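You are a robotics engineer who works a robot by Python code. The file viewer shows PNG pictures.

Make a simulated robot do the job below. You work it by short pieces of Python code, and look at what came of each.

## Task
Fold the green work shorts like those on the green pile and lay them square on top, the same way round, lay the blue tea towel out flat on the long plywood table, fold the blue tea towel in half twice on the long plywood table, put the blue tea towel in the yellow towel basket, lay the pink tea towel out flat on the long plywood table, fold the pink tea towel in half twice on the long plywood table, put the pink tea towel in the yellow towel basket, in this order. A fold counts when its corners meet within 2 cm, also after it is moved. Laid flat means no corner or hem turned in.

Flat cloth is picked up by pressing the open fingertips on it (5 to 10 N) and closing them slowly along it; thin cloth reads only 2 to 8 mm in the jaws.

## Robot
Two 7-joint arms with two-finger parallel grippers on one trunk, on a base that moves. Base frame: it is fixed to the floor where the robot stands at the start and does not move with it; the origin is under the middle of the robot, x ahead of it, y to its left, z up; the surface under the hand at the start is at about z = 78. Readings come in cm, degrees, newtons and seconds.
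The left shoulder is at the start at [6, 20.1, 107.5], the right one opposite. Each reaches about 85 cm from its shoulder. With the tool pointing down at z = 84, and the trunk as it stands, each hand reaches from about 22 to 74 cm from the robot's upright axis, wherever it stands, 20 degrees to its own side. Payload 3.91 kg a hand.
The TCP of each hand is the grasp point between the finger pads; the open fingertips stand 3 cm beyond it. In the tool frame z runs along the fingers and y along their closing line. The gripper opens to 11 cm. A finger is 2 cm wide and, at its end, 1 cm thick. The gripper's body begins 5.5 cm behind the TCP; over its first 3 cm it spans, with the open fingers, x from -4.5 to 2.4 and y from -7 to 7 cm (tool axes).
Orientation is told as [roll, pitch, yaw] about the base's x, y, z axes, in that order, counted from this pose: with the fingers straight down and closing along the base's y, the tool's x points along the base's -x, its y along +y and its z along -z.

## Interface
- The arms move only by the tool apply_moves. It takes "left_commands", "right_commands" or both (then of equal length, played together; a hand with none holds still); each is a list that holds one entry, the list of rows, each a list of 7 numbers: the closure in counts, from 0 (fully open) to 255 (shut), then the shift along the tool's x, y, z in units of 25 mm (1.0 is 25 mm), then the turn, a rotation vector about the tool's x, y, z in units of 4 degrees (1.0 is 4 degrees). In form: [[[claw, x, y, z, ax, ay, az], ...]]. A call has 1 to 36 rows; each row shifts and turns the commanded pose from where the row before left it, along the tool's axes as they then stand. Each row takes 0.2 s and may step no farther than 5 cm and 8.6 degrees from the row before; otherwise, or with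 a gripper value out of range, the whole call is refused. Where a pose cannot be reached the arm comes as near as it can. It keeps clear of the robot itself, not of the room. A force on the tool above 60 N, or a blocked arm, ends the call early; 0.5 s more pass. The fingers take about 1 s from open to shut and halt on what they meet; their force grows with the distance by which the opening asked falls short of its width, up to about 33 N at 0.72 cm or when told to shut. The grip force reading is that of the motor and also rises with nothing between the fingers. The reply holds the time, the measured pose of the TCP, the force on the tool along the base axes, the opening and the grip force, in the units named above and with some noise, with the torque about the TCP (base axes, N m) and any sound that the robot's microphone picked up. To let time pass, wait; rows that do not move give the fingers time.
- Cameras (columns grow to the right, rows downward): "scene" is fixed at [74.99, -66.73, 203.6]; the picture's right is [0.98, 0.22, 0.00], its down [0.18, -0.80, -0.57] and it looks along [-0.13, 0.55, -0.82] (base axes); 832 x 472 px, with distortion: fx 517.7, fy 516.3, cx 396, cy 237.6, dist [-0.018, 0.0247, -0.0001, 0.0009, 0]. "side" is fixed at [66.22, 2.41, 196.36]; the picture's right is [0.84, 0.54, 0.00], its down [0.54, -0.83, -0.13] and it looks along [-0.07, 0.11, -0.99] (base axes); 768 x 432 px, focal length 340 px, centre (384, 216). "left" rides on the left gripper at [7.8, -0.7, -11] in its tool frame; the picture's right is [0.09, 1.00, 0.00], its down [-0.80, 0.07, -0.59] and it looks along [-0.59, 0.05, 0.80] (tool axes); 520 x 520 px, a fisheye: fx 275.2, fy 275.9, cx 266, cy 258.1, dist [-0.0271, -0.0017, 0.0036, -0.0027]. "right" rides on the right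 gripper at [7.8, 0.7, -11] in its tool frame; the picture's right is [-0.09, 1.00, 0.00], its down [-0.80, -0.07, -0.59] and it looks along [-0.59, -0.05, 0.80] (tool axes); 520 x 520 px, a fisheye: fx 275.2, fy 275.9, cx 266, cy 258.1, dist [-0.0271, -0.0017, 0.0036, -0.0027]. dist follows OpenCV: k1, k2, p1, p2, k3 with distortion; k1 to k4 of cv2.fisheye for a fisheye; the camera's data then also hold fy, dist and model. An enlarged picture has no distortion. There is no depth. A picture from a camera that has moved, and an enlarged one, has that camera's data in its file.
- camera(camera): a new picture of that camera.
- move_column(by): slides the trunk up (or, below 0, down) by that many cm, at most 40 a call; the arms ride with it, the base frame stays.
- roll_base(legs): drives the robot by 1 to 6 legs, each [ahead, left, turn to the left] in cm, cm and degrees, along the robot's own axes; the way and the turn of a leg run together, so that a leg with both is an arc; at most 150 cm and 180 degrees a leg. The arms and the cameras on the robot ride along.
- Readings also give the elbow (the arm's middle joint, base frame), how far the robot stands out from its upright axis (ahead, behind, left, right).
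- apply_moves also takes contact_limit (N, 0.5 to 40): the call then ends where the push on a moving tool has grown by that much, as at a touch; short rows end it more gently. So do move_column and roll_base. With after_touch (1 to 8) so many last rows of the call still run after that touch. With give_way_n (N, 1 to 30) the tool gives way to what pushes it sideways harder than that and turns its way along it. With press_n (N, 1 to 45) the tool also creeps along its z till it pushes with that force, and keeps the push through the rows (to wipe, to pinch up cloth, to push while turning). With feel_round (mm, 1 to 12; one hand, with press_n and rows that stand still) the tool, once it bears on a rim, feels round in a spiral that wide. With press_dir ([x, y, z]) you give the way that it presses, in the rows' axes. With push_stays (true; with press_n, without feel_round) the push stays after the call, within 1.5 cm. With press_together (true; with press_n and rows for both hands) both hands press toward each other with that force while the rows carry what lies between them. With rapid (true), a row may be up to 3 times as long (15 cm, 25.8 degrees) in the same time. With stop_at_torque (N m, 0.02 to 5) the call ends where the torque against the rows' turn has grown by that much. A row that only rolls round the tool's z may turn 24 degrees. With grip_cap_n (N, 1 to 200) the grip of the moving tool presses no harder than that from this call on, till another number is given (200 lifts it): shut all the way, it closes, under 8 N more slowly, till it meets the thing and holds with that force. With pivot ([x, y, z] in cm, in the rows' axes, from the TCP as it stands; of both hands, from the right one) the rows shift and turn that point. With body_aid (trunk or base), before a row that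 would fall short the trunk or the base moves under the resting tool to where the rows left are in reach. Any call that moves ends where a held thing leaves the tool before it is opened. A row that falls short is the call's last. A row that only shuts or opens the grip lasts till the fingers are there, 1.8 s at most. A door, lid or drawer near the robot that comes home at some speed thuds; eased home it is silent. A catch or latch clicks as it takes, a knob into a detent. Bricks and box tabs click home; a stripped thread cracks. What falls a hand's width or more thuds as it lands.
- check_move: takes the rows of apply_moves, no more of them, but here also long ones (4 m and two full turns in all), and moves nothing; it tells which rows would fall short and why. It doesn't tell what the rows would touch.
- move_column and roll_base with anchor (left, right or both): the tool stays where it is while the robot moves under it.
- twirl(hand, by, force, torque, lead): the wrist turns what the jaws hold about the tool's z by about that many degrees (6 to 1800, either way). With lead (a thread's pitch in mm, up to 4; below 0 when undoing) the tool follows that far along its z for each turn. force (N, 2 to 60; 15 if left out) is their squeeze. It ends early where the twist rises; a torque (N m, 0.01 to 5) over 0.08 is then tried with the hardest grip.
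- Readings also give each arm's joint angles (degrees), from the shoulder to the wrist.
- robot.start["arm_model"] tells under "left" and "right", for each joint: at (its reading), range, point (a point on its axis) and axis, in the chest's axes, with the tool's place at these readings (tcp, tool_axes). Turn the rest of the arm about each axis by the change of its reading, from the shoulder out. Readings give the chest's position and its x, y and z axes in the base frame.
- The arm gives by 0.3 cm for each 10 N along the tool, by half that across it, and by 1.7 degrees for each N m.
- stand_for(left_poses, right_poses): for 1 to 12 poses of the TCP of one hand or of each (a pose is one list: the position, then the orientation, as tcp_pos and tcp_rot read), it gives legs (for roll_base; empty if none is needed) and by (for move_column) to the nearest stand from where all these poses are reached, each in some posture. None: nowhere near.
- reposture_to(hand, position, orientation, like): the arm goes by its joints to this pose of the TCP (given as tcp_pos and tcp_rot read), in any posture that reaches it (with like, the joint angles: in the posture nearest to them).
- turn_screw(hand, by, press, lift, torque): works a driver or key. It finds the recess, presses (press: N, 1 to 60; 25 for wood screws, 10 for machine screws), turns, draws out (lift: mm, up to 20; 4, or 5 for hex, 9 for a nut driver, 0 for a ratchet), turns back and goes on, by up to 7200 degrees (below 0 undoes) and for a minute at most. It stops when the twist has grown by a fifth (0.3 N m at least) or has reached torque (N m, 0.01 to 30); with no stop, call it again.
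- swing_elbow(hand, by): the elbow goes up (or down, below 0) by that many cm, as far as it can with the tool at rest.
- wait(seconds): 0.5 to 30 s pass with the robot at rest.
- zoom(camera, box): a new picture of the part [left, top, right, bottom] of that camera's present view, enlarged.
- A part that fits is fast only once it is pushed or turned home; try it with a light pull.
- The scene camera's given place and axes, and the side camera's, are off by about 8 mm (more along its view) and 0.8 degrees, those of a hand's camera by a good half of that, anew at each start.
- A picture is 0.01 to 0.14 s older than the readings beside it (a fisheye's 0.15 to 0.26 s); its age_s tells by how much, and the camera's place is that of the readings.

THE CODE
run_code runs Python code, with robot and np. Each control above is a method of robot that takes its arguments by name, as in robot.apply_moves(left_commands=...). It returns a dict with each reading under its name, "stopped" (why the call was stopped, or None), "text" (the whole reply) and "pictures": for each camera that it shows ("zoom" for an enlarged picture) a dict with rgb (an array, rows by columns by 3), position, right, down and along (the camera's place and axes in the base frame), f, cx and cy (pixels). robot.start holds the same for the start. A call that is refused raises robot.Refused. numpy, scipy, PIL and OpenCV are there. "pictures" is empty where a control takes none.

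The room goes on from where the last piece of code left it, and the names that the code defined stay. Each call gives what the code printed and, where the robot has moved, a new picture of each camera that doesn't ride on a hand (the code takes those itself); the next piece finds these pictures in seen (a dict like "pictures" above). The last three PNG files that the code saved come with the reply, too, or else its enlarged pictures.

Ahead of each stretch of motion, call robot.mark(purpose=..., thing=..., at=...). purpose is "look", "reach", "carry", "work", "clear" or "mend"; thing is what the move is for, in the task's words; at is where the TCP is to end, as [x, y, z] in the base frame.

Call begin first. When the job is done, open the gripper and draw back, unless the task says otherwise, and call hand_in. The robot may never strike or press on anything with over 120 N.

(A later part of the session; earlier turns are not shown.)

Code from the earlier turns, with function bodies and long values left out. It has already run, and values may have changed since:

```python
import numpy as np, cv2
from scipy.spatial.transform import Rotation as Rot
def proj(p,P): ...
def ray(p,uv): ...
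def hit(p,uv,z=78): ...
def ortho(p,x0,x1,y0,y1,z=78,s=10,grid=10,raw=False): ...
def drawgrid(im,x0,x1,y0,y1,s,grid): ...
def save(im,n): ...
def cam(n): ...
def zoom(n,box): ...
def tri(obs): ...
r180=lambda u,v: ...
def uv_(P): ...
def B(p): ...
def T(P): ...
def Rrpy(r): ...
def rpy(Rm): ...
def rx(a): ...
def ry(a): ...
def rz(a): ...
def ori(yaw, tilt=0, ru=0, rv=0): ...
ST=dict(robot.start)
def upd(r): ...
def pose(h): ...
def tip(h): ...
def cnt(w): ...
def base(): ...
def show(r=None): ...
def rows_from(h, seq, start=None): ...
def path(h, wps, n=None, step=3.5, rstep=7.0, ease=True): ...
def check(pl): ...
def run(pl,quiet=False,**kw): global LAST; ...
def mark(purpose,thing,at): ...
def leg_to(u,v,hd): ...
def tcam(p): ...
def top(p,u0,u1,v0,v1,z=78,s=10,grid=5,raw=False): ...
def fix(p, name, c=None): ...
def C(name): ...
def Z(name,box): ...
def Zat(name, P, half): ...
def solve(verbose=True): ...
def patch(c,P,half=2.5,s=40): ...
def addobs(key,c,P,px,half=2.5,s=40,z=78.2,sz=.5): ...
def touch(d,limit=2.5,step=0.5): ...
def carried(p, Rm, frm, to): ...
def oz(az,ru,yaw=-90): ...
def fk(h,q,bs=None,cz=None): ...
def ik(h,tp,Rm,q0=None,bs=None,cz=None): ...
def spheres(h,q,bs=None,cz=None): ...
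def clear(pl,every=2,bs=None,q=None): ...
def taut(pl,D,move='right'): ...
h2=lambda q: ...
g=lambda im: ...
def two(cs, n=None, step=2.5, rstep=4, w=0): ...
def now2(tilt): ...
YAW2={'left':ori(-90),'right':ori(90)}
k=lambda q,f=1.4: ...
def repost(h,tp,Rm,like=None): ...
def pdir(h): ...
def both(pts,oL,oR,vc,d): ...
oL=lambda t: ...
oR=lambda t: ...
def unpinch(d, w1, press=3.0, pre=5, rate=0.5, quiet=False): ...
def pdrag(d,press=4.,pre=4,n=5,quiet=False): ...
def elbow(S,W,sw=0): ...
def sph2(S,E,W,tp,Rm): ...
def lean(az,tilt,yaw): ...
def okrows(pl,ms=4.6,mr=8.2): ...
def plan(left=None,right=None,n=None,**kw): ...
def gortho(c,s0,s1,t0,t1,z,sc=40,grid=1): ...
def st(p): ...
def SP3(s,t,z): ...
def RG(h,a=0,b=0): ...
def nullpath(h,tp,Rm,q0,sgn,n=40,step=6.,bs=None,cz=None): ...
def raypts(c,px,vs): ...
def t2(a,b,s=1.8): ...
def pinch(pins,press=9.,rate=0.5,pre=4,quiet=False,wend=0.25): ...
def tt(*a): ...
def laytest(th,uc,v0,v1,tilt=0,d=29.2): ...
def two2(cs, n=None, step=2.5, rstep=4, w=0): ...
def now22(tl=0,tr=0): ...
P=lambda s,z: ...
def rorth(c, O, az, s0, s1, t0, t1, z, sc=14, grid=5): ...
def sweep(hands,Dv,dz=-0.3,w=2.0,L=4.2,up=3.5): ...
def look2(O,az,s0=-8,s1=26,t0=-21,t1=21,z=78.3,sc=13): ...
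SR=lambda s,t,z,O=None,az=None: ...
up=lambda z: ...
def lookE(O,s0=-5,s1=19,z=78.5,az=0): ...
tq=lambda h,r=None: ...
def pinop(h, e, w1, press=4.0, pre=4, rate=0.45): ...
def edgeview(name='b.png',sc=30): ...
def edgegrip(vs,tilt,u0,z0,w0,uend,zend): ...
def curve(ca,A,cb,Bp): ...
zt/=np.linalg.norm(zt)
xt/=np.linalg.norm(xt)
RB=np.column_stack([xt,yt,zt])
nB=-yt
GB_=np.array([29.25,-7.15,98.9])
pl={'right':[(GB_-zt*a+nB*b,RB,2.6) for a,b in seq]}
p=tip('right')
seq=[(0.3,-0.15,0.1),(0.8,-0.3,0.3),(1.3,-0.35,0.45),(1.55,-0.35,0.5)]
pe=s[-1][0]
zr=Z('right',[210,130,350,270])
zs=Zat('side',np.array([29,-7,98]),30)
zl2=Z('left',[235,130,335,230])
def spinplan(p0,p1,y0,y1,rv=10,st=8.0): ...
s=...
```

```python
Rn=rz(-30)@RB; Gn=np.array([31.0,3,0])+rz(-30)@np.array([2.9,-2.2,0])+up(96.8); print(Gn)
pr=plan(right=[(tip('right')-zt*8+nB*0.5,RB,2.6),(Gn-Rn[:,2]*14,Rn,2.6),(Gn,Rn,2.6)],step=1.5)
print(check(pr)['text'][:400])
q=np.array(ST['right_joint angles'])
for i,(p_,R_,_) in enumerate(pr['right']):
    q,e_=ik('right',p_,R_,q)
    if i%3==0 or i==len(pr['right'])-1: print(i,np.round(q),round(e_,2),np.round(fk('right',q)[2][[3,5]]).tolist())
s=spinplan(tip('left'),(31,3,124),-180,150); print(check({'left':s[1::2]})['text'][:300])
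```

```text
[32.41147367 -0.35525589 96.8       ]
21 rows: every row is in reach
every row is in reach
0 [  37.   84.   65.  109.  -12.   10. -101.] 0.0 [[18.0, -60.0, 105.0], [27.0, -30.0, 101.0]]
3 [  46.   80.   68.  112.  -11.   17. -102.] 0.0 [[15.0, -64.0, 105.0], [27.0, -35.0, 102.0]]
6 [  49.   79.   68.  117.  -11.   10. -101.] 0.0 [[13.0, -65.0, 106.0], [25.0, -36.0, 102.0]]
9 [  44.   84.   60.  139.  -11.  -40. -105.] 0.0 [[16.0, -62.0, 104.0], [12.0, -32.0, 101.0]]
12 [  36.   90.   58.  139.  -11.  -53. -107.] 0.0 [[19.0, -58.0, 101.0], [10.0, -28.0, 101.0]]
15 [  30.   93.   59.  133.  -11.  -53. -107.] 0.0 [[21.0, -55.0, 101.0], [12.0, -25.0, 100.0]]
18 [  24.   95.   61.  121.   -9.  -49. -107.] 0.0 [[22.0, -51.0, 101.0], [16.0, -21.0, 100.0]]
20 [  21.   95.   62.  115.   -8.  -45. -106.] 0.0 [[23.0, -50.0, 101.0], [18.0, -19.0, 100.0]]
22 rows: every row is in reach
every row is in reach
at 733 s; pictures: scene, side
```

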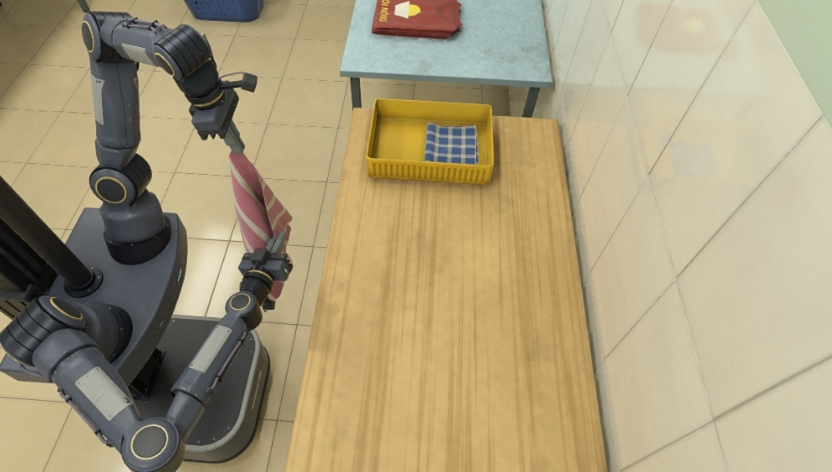

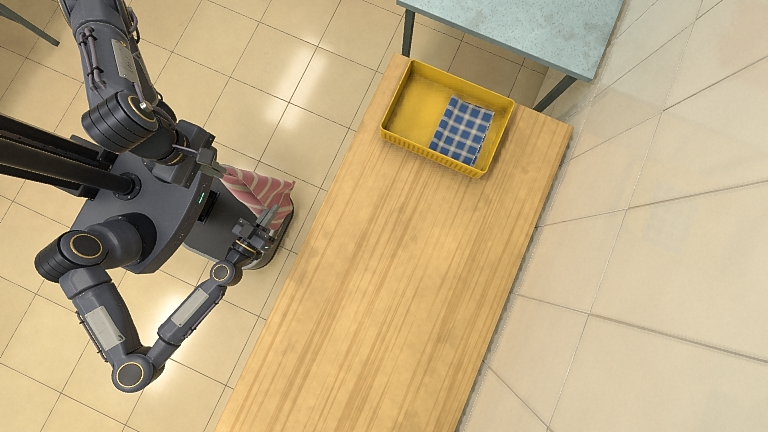

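```python
mark('mend','pink tea towel',Gn)
p=tip('right')
s=[(p+nB*0.3,RB,2.2),(p+nB*0.7,RB,2.2),(p+nB*0.8-zt*0.3,RB,2.2),(p+nB*0.7-zt*1.3,RB,2.2),(p+nB*0.6-zt*2.8,RB,2.2),(p+nB*0.3-zt*4.5,RB,2.2),(p-zt*5.8,RB,2.2),(p-zt*6.3,RB,2.2)]
run({'right':s},quiet=True)
sl=spinplan(tip('left'),(31,3,124),-180,150)
W=Gn-Rn[:,2]*11; sr=path('right',[(W,Rn,2.6)],n=len(sl))
pl={'left':sl,'right':sr}; print(okrows(pl)); run(pl)
upd(robot.wait(seconds=2.5))
zc=Zat('scene',np.array([31,0,97]),70); save(g(zc['rgb']),'a.png')
zs=Zat('side',np.array([31,0,97]),50); save(g(zs['rgb']),'b.png')
zl=Z('left',[190,100,350,260]); zr=Z('right',[190,90,350,250]); save(np.hstack([g(zl['rgb']),g(zr['rgb'])]),'c.png')
```

```text
True
left tip [ 31.02   2.99 124.08] zdir [ 0.17  0.   -0.98] w 0.19 gf 33.0 F [ 0.1  0.1 -0.6] q [-9.1, 10.6, 10.9, 71.8, -24.4, 94.4, 165.3] elb [ -2.  11. 140.]
right tip [25.81 -9.04 98.08] zdir [ 0.59  0.8  -0.12] w 2.48 gf 0.0 F [-1.4 -1.7 -5.2] q [34.3, 88.1, 58.8, 135.9, -10.3, -51.2, -105.0] elb [ 19. -58. 103.]
base [-14.4 -19.2   0.1] chest z 108.24 t 745.6
at 748 s; pictures: scene, side, a.png, b.png, c.png
```

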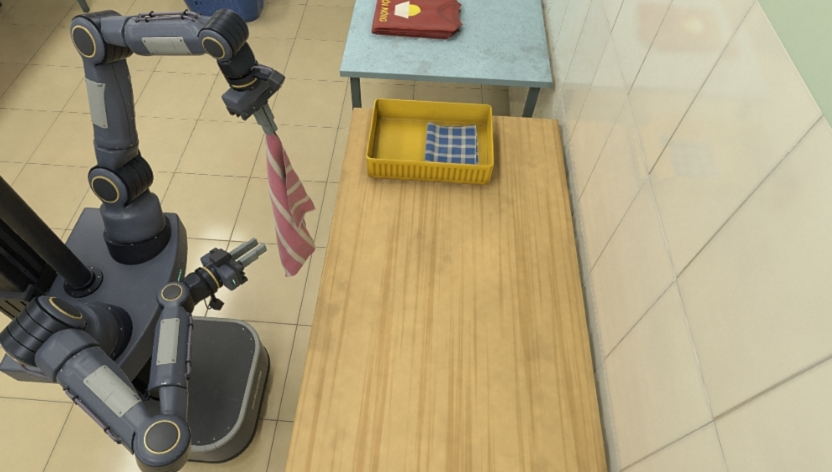

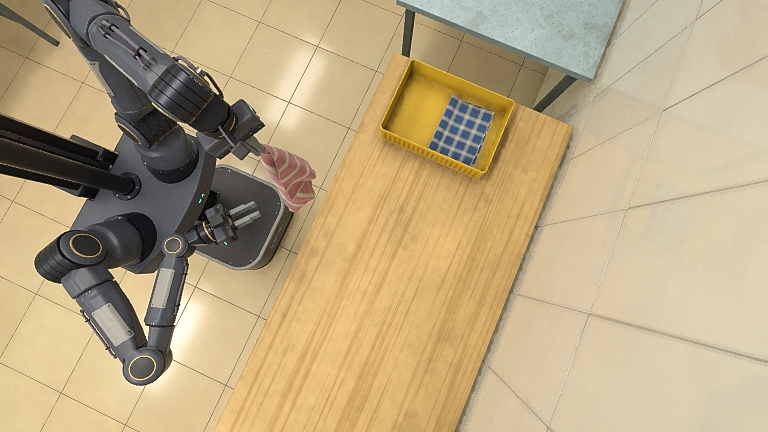

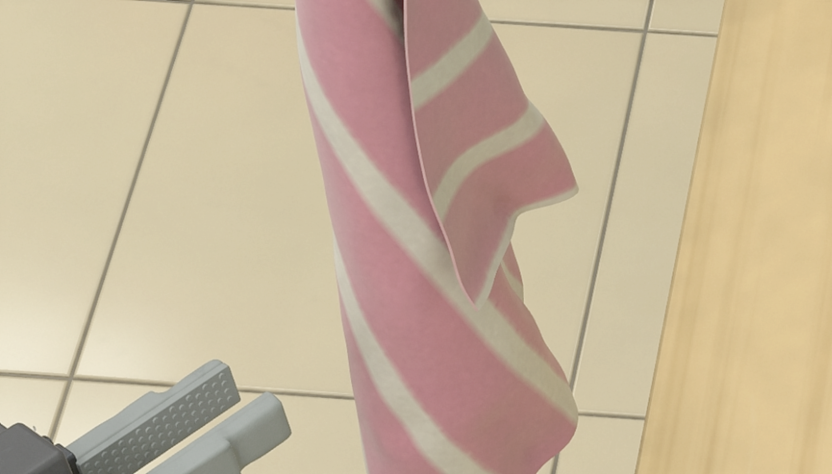

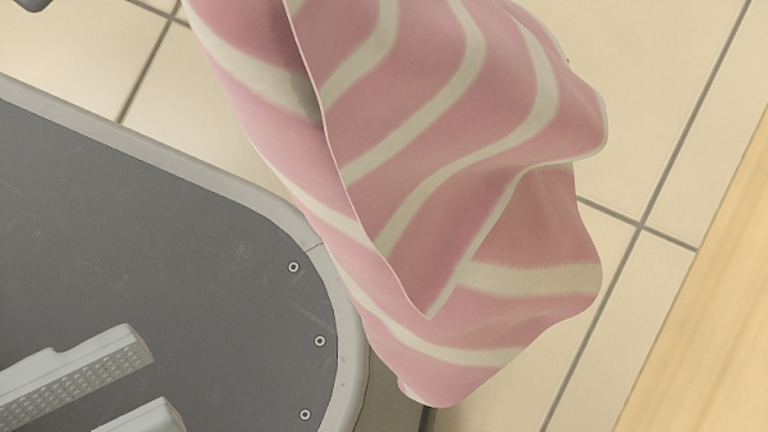

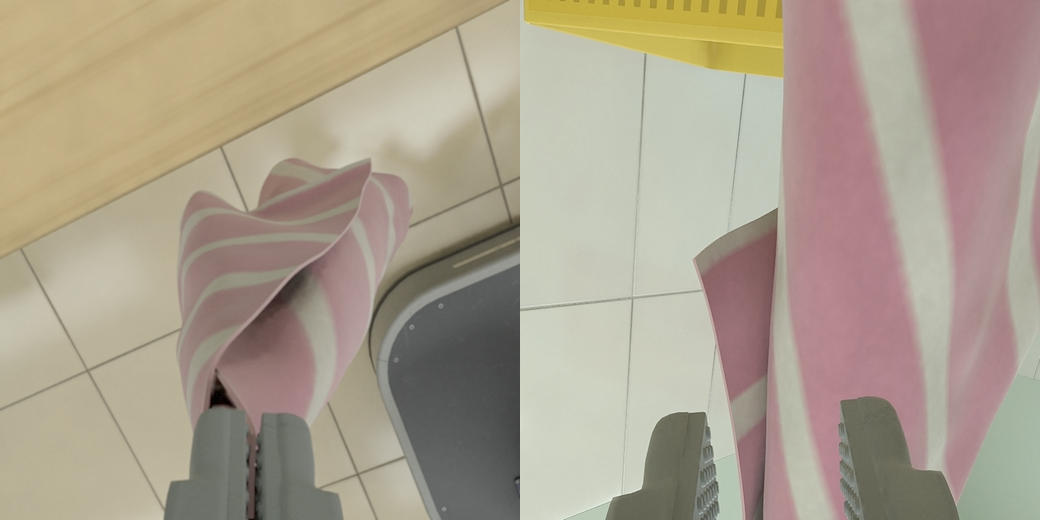

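```python
Bc,e_=tri([(zs,(429,319)),(zc,(475,304)),(zl,(370,157)),(zr,(695-520,259))]); print(Bc,e_)
S5,e_=tri([(zs,(381,253)),(zc,(437,210)),(zr,(733-520,410))]); print(S5,e_)
curve(zs,[(445,293),(465,260),(490,218),(520,175)],zc,[(478,302),(488,283),(500,258),(510,235),(516,213)])
print('inner'); curve(zs,[(310,205),(350,225),(470,275),(520,279)],zc,[(330,130),(370,185),(410,235),(450,275),(490,320),(540,375),(572,410)])
```

```text
[33.7735317  -2.81915522 96.15482382] [0.12, 0.2, 0.24, 0.13]
[ 32.61627233  -1.36644691 100.8601163 ] [0.12, 0.15, 0.08]
[34.14 -1.63 96.52] [0.0, 0.0] [187. 270.]
[ 3.378e+01 -1.000e-02  9.489e+01] [0.0, 0.0] [232. 217.]
[33.22  2.15 92.56] [0.0, 0.0] [295. 143.]
[33.35  4.34 91.88] [0.02, 0.02] [329. 126.]
inner
[ 29.86  -0.99 102.02] [0.01, 0.01] [281. 468.]
[30.62 -0.89 99.42] [0.01, 0.01] [276. 386.]
[33.2  -0.24 91.63] [0.01, 0.01] [258. 101.]
[33.92  0.76 87.42] [0.01, 0.01] [279. -70.]
at 748 s; pictures: none, as the robot has not moved
```

```python
zt=np.array([0.10,0.98,-0.17]); zt/=np.linalg.norm(zt); xt=np.array([0.23,-0.2,-0.95]); xt-=zt*(xt@zt); xt/=np.linalg.norm(xt); yt=np.cross(zt,xt)
RB=np.column_stack([xt,yt,zt]); nB=-yt
GB_=np.array([33.7,-0.3,96.55])
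mark('reach','pink tea towel',GB_)
pl=plan(right=[(GB_-zt*7+nB*0.3,RB,2.6),(GB_-zt*3.7+nB*0.65,RB,2.6)],step=1.2,rstep=5)
print(check(pl)['text'][:200]); run(pl)
zr=Z('right',[210,130,350,270]); save(g(zr['rgb']),'c.png')
zs=Zat('side',np.array([33,-2,96]),30); save(g(zs['rgb']),'b.png')
zl2=Z('left',[235,110,345,220]); save(np.array(ortho(dict(zl2,rgb=g(zl2['rgb'])),28,38,-9,4,96.7,s=50,grid=1)),'a.png')
```

```text
12 rows: every row is in reach
every row is in reach
left tip [ 31.02   3.01 124.09] zdir [ 0.17  0.   -0.98] w 0.19 gf 33.1 F [ 0.1  0.1 -0.7] q [-9.1, 10.5, 10.9, 71.8, -24.4, 94.4, 165.2] elb [ -3.  11. 140.]
right tip [33.94 -3.93 97.41] zdir [ 0.1   0.98 -0.17] w 2.48 gf 0.1 F [-1.4 -1.9 -5.1] q [28.7, 83.8, 63.3, 98.8, -11.5, 13.6, -100.5] elb [ 21. -56. 106.]
base [-14.4 -19.2   0.1] chest z 108.24 t 751.1
at 751 s; pictures: scene, side, c.png, b.png, a.png
```

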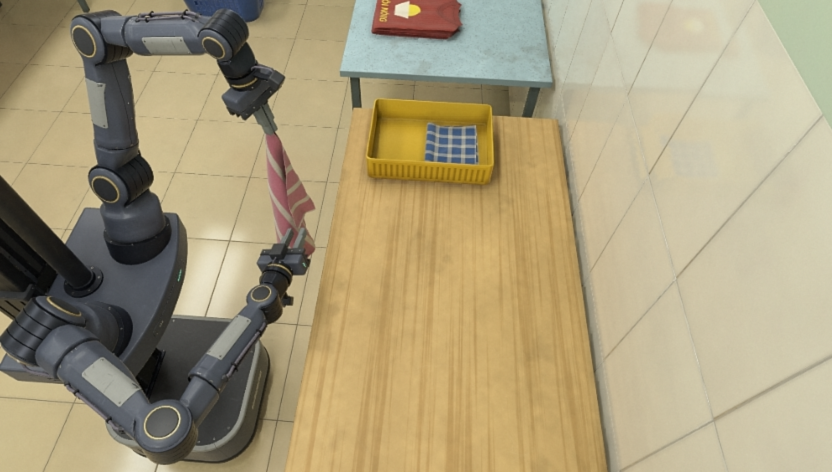

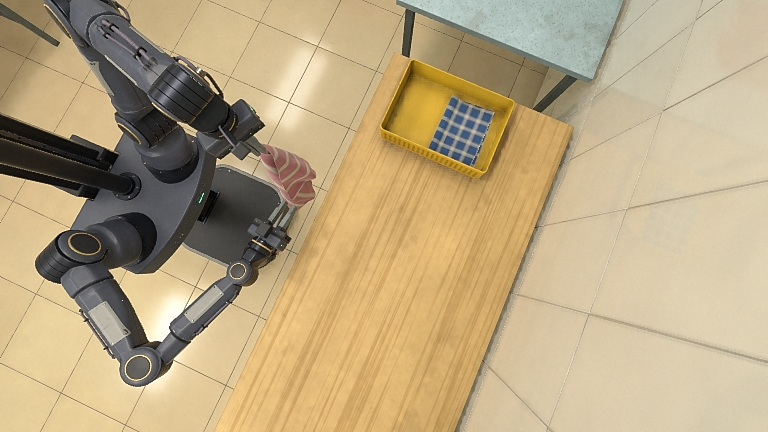

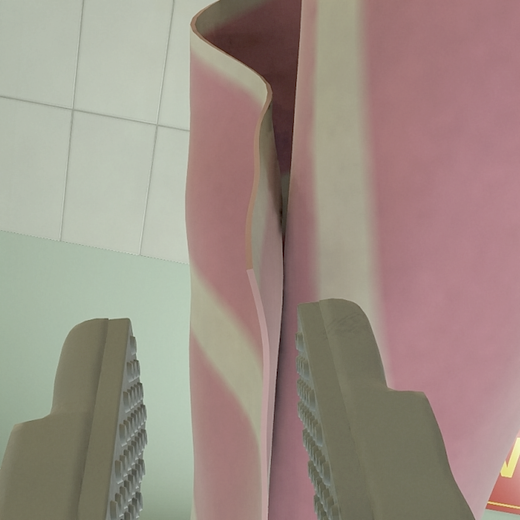

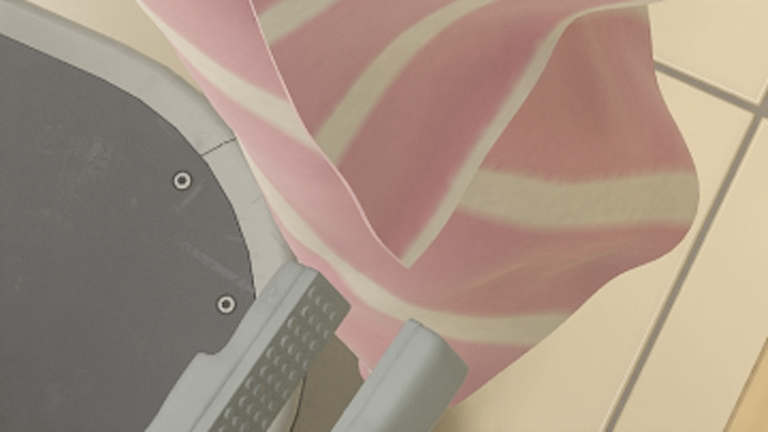

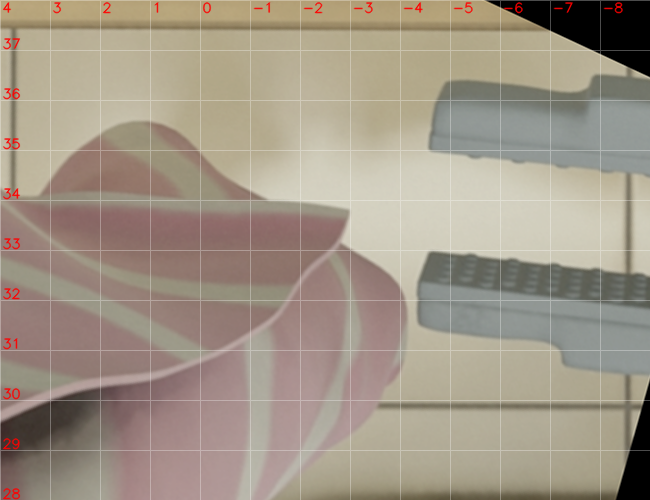

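```python
p=tip('right')
seq=[(0.4,0,0.05),(1.2,0,0.15),(2.1,0.1,0.25),(3.0,0.2,0.3),(3.6,0.25,0.3),(3.85,0.25,0.3)]
s=[(p+zt*a+nB*b+xt*c,RB,2.6) for a,b,c in seq]; pe=s[-1][0]
s+=[(pe-nB*0.2,RB,1.5),(pe-nB*0.4,RB,0),(pe-nB*0.5,RB,0),(pe-nB*0.5,RB,0),(pe-nB*0.5,RB,0)]
run({'right':s})
zr=Z('right',[210,130,350,270]); save(g(zr['rgb']),'c.png')
zs=Zat('side',np.array([33,-1,96]),30); save(g(zs['rgb']),'b.png')
zl2=Z('left',[235,110,345,220]); save(np.array(ortho(dict(zl2,rgb=g(zl2['rgb'])),28,38,-9,4,97.2,s=50,grid=1)),'a.png')
```

```text
left tip [ 31.02   3.02 124.09] zdir [ 0.17  0.   -0.98] w 0.19 gf 32.9 F [ 0.   0.1 -0.7] q [-9.1, 10.5, 10.9, 71.8, -24.4, 94.4, 165.2] elb [ -3.  11. 140.]
right tip [34.15 -0.22 96.36] zdir [ 0.1   0.98 -0.17] w 0.19 gf 33.2 F [-1.1 -2.  -5.4] q [23.3, 87.1, 62.2, 94.9, -12.2, 11.1, -100.2] elb [ 23. -53. 105.]
base [-14.4 -19.2   0.1] chest z 108.23 t 753.4
at 755 s; pictures: scene, side, c.png, b.png, a.png
```

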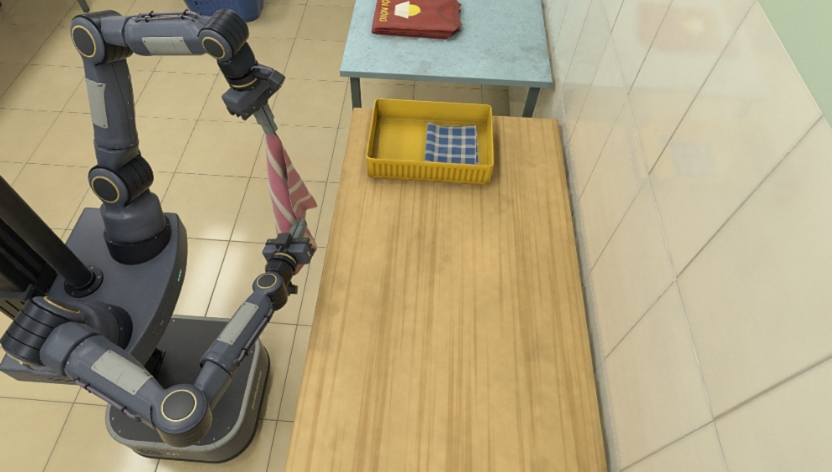

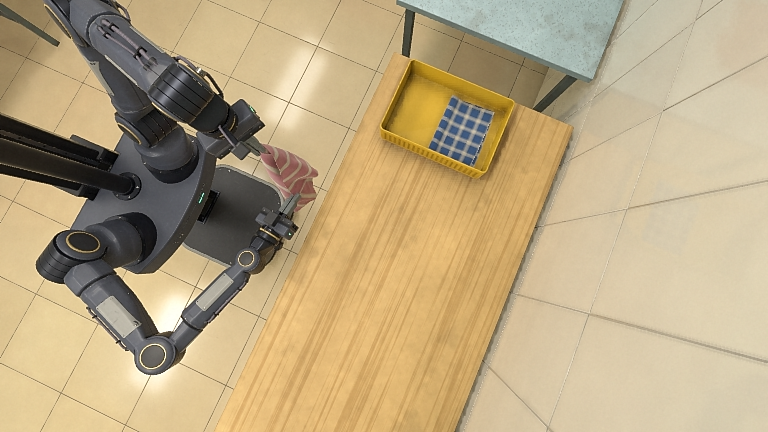

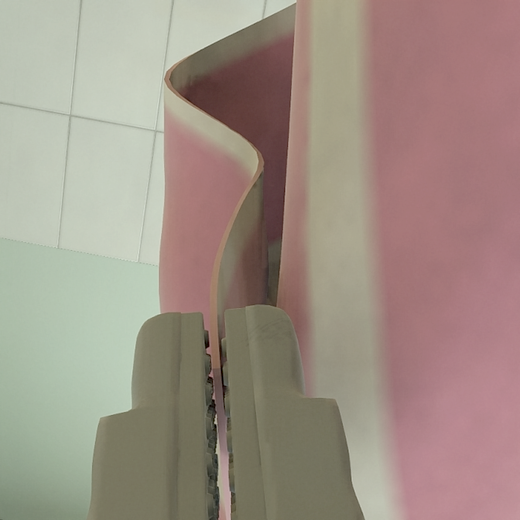

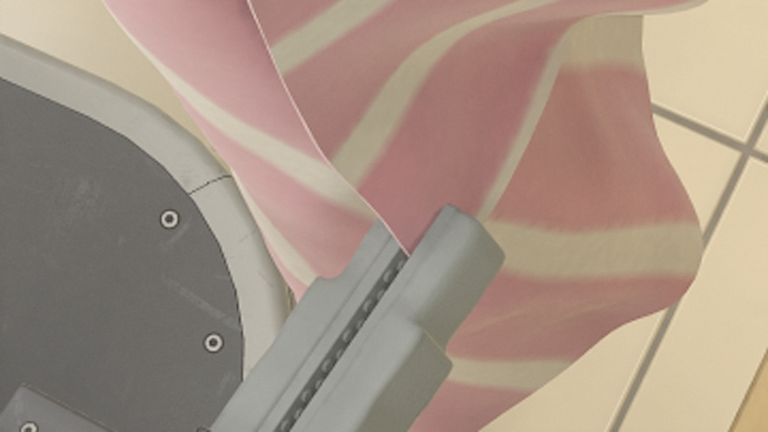

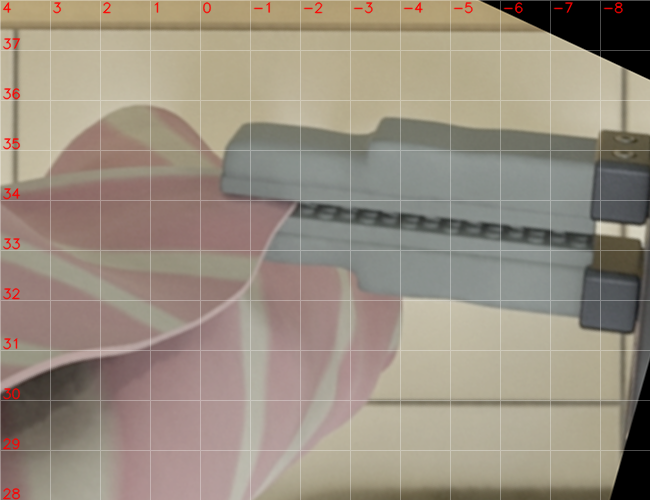

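```python
from scipy.spatial.transform import Slerp
mark('work','pink tea towel',(28.5,-19,106))
n=40; wt=np.ones(n); wt[0]=wt[-1]=.25; wt[1]=wt[-2]=.55; wt[2]=wt[-3]=.8; f=np.cumsum(wt)/wt.sum()
L0=tip('left'); L1_=np.array([28.5,-4.7,106]); r0=tip('right')-L0; ang0=np.arctan2(-r0[1],-r0[2])
sl_=Slerp([0,1],Rot.from_matrix([pose('right')[1],ry(-12)@YAW2['right']]))
pl={'left':[],'right':[]}
for a in f:
    b=min(a/0.85,1); L=L0+(L1_-L0)*np.array([min(1.5*a,1),a,a*a*.5+a*.5])
    an=ang0+(np.pi/2-ang0)*a; ln=27.9-1.6*np.sin(np.pi*min(a*1.15,1))+0.4*a
    Rr_=L+np.array([r0[0]*(1-a),-ln*np.sin(an),-ln*np.cos(an)])
    pl['left'].append((L,ori(150-240*b,0,0,10+2*a),0)); pl['right'].append((Rr_,sl_(a).as_matrix(),0))
print(okrows(pl),check({h:s[1::2] for h,s in pl.items()})['text'][:200]); clear(pl,6)
run(pl)
upd(robot.wait(seconds=1.0))
save(g(Zat('scene',np.array([28,-19,88]),140)['rgb']),'a.png'); save(g(Zat('side',np.array([28,-19,95]),100)['rgb']),'b.png')
zl=Z('left',[150,90,370,310]); zr=Z('right',[170,80,390,300]); save(np.hstack([g(zl['rgb']),g(zr['rgb'])]),'c.png')
```

```text
20 rows: every row is in reach
True every row is in reach
row, arm-arm gap, ik err [(0, 23.7, 0.0), (6, 23.0, 0.0), (12, 22.3, 0.0), (18, 21.4, 0.0), (24, 19.4, 0.0), (30, 19.4, 0.0), (36, 17.0, 0.0), (39, 16.3, 0.0)]
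{'left': array([  5.,  14.,  31., 107., -35.,  62., -51.]), 'right': array([  5.,  15.,  32., 107., -36.,  63., -49.])}
left tip [ 28.54  -4.74 106.02] zdir [ 0.21 -0.   -0.98] w 0.19 gf 33.2 F [ 0.   0.1 -0.3] q [4.9, 13.6, 29.8, 107.2, -33.8, 62.1, -51.6] elb [ -1.  12. 139.]
right tip [ 28.52 -32.95 105.94] zdir [ 0.21  0.   -0.98] w 0.19 gf 32.5 F [-0.1 -0.2 -0.7] q [-0.4, 14.2, 26.0, 107.3, -33.6, 61.6, -49.6] elb [ -0. -51. 139.]
base [-14.4 -19.2   0.1] chest z 108.2 t 764.1
at 766 s; pictures: scene, side, a.png, b.png, c.png
```

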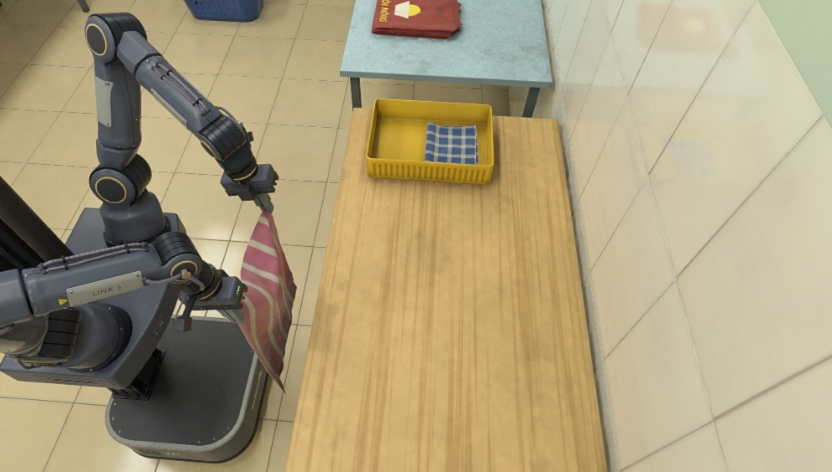

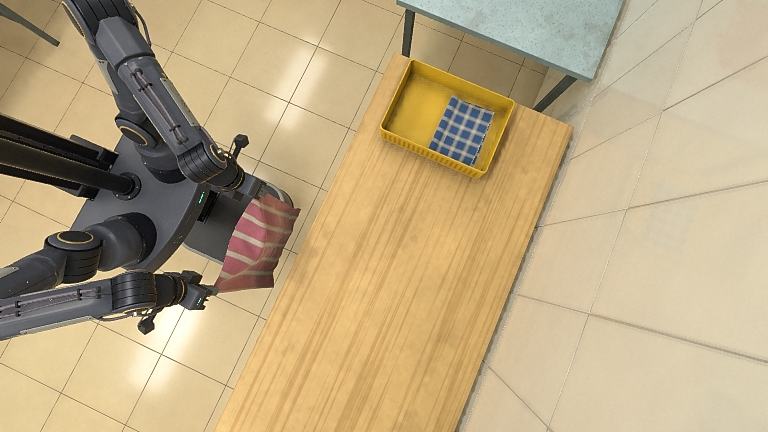

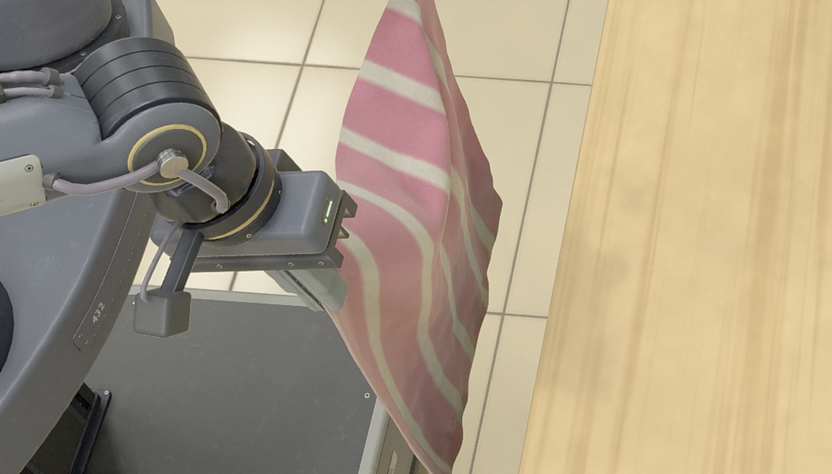

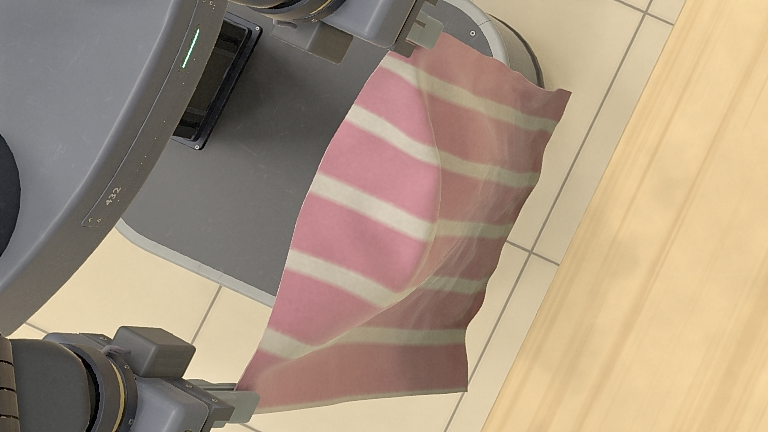

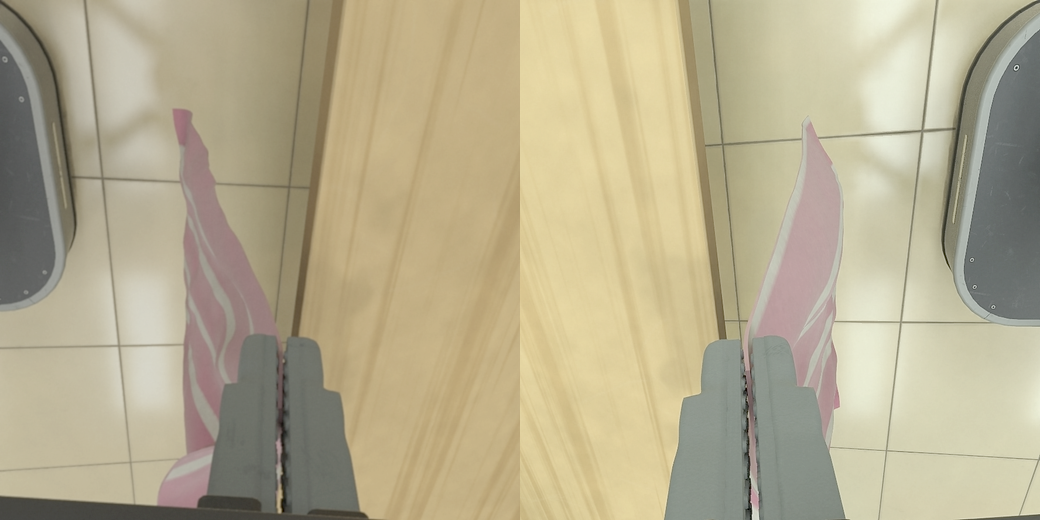

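```python
zs=Zat('side',np.array([28,-19,95]),100)
c1_,e1=tri([(zs,(570,92)),(zl,(176,109))]); c2_,e2=tri([(zs,(467,391)),(zr,(807-520,118))]); print(c1_,e1,c2_,e2,np.linalg.norm(c1_-c2_))
for px in [(398,62),(352,112),(315,183),(289,260),(264,338)]: print(np.round(hit(zs,px,106),1))
for px in [(554,126),(536,179),(510,231),(486,286),(465,337)]: print(np.round(hit(zs,px,c2_[2]),1))
```

```text
[27.79369149 -3.29616886 63.59078149] [0.22, 0.22] [ 31.27842567 -34.94136831  62.75796527] [0.03, 0.03] 31.847379856876234
[ 27.9  -7.5 106. ]
[ 26.5 -12.  106. ]
[ 26.4 -17.6 106. ]
[ 27.2 -23.1 106. ]
[ 28.  -28.6 106. ]
[27.7 -7.  62.8]
[ 28.4 -12.7  62.8]
[ 28.2 -18.6  62.8]
[ 28.4 -24.7  62.8]
[ 28.7 -30.2  62.8]
at 766 s; pictures: 1211_zoom.png
```

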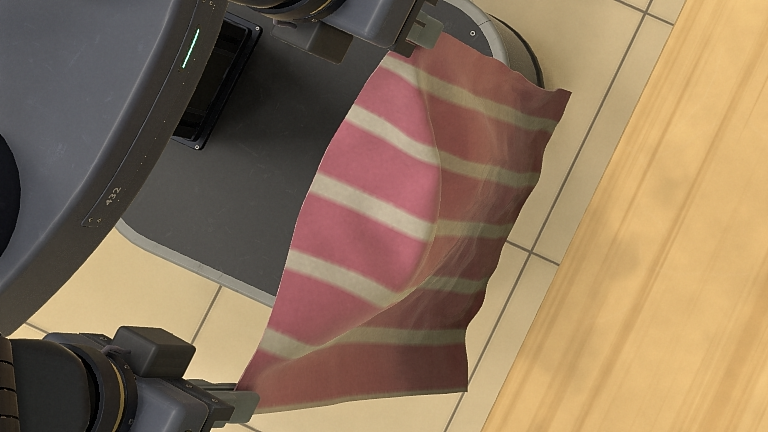

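```python
mark('work','pink tea towel',(84.5,-25.5,80.2))
pl=two2([now22(12,12),((28.5,-19.2,105),0,8,8,30.6)],step=0.5,rstep=2); run(pl)
save(g(Zat('side',np.array([28,-19,95]),100)['rgb']),'b.png')
```

```text
left tip [ 28.46  -3.89 105.  ] zdir [ 0.14  0.   -0.99] w 0.19 gf 32.9 F [-0.1  0.  -0.4] q [5.9, 15.8, 29.0, 105.5, -32.8, 64.6, -53.9] elb [  1.  13. 138.]
right tip [ 28.55 -34.55 104.96] zdir [ 0.14 -0.01 -0.99] w 0.19 gf 32.6 F [-0.1 -0.1 -0.4] q [1.6, 16.0, 25.0, 105.2, -31.9, 64.5, -53.4] elb [  1. -51. 139.]
base [-14.4 -19.2   0.1] chest z 108.2 t 767.5
at 768 s; pictures: scene, side, b.png
```

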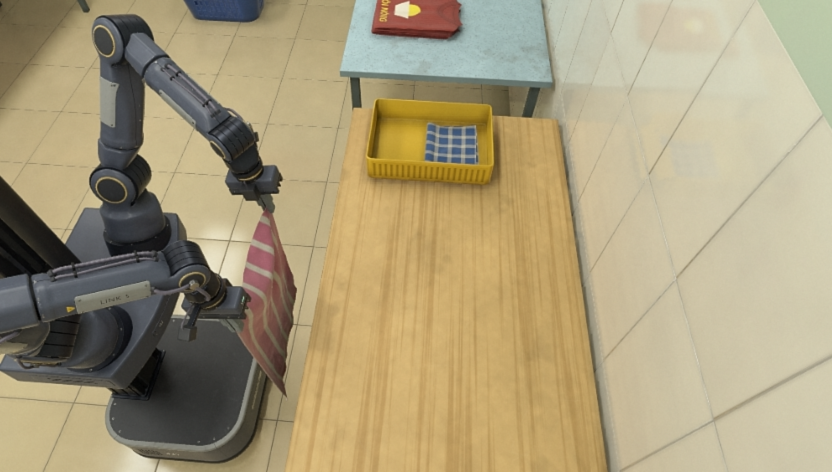

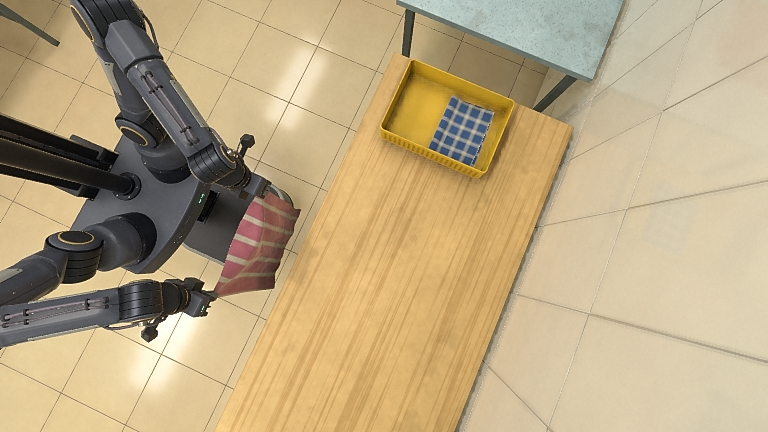

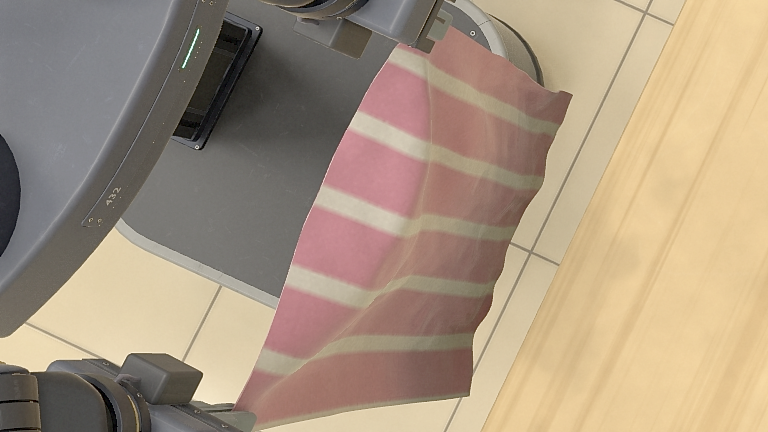

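```python
pl=two2([now22(8,8),((28.5,-19.2,105),0,4,4,31.8)],step=0.4,rstep=2); run(pl)
zs=Zat('side',np.array([28,-19,95]),100); save(g(zs['rgb']),'b.png')
zc=Zat('scene',np.array([28,-17,100]),100); save(g(zc['rgb']),'a.png')
```

```text
left tip [ 28.5   -3.3  104.97] zdir [ 0.07 -0.   -1.  ] w 0.19 gf 33.2 F [ 0.3 -0.  -0.3] q [6.7, 17.8, 28.8, 102.3, -30.7, 68.8, -56.8] elb [  2.  13. 138.]
right tip [ 28.42 -35.11 105.03] zdir [ 0.07  0.   -1.  ] w 0.19 gf 33.2 F [ 0.4  0.  -0.6] q [2.7, 17.3, 24.9, 102.5, -29.7, 68.1, -56.7] elb [  2. -51. 138.]
base [-14.4 -19.2   0.1] chest z 108.2 t 769.1
at 770 s; pictures: scene, side, b.png, a.png
```

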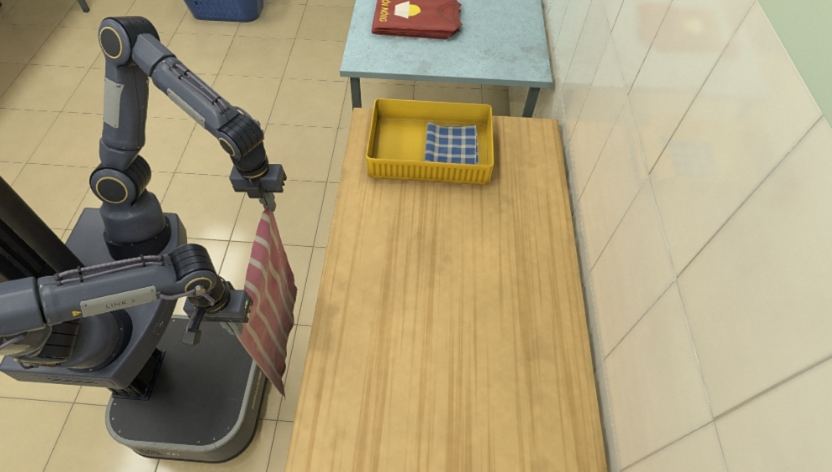

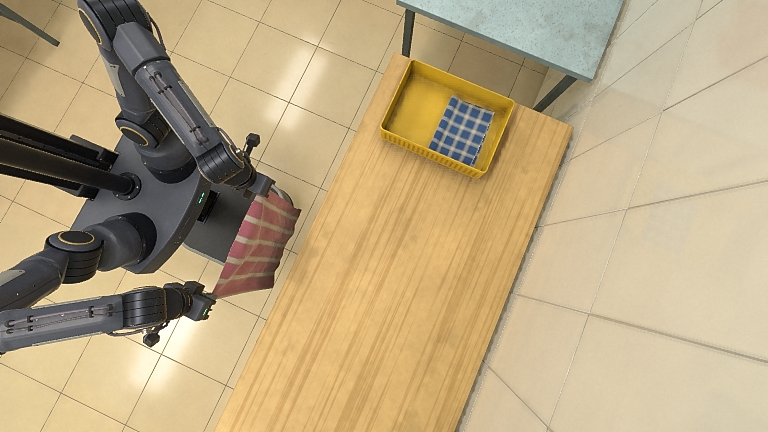

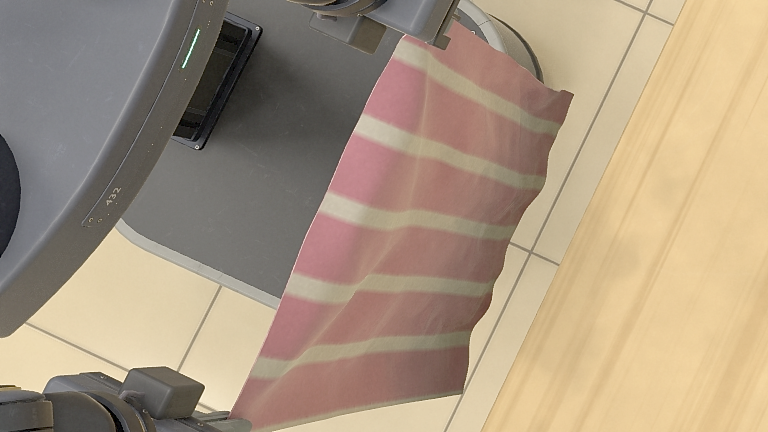

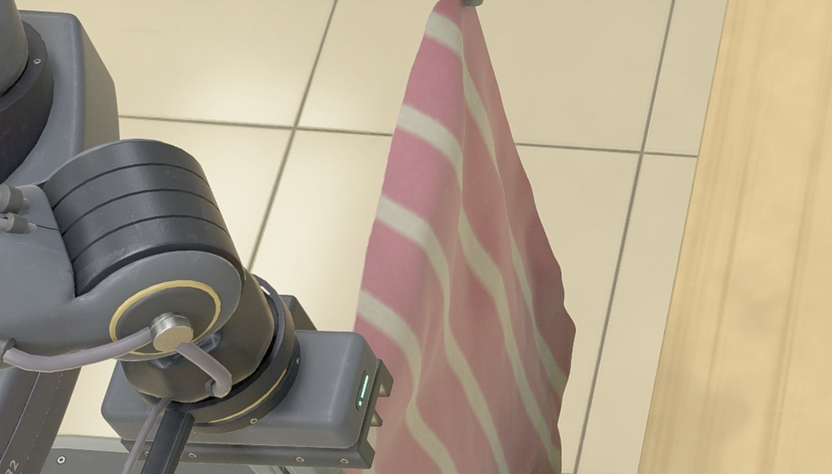

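```python
pts=[]
for a,b in(((398,50),(428,22)),((360,125),(402,116)),((325,203),(379,207)),((290,283),(361,301))):
    X,e_=tri([(zs,a),(zc,b)]); pts.append(X); print(np.round(X,2),e_)
print(np.linalg.norm(np.diff(pts,axis=0),axis=1))
```

```text
[ 27.58  -6.75 106.47] [0.11, 0.11]
[ 27.23 -12.66 105.65] [0.06, 0.06]
[ 27.4  -18.6  105.62] [0.1, 0.1]
[ 27.88 -24.51 105.92] [0.04, 0.04]
[5.97531012 5.93768283 5.94064737]
at 770 s; pictures: none, as the robot has not moved
```

```python
upd(robot.roll_base(legs=[leg_to(18.6,-25.5,0)])); show()
c0=now2(0)[0]
pl=two2([now22(4,4),((72.5,c0[1],92.0),0,6,6,32.0),((84.6,c0[1],80.3),0,5,5,32.0)],step=1.7,rstep=3); print(check(pl)['text'][:200])
run(pl)
z2=Z('side',[250,210,470,410]); o=ortho(dict(z2,rgb=g(z2['rgb'])),36,96,-48,-2,78.2,s=12,grid=5); 
z1=Z('scene',[310,260,560,440]); o1=ortho(dict(z1,rgb=g(z1['rgb'])),36,96,-48,-2,78.2,s=12,grid=5); save(np.hstack([np.array(o),np.array(o1)]),'a.png')
zl=Z('left',[130,110,390,370]); zr=Z('right',[150,100,410,360]); save(np.hstack([g(zl['rgb']),g(zr['rgb'])]),'c.png')
```

```text
left tip [ 61.62  -9.53 104.95] zdir [ 0.07 -0.   -1.  ] w 0.19 gf 33.0 F [-0.  -0.2 -0.1] q [6.7, 17.8, 28.8, 102.3, -30.7, 68.7, -56.8] elb [ 35.   7. 138.]
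right tip [ 61.6  -41.3  105.06] zdir [ 0.07  0.   -1.  ] w 0.19 gf 33.6 F [ 0.1 -0.  -0.4] q [2.6, 17.4, 24.9, 102.4, -29.7, 68.3, -56.6] elb [ 35. -57. 138.]
base [ 18.6 -26.3   0.2] chest z 108.2 t 772.3
22 rows: every row is in reach
every row is in reach
left tip [84.6  -9.41 80.3 ] zdir [ 0.09 -0.   -1.  ] w 0.19 gf 32.9 F [ 0.3 -0.  -0.4] q [5.6, 70.4, 17.9, 54.5, -44.4, 58.4, -66.4] elb [ 56.   1. 118.]
right tip [ 84.57 -41.4   80.25] zdir [ 0.09  0.   -1.  ] w 0.19 gf 33.3 F [ 0.1  0.1 -0.3] q [4.2, 70.1, 15.3, 54.8, -41.8, 57.5, -66.4] elb [ 56. -52. 118.]
base [ 18.6 -26.3   0.2] chest z 108.2 t 777.8
at 779 s; pictures: scene, side, a.png, c.png
```

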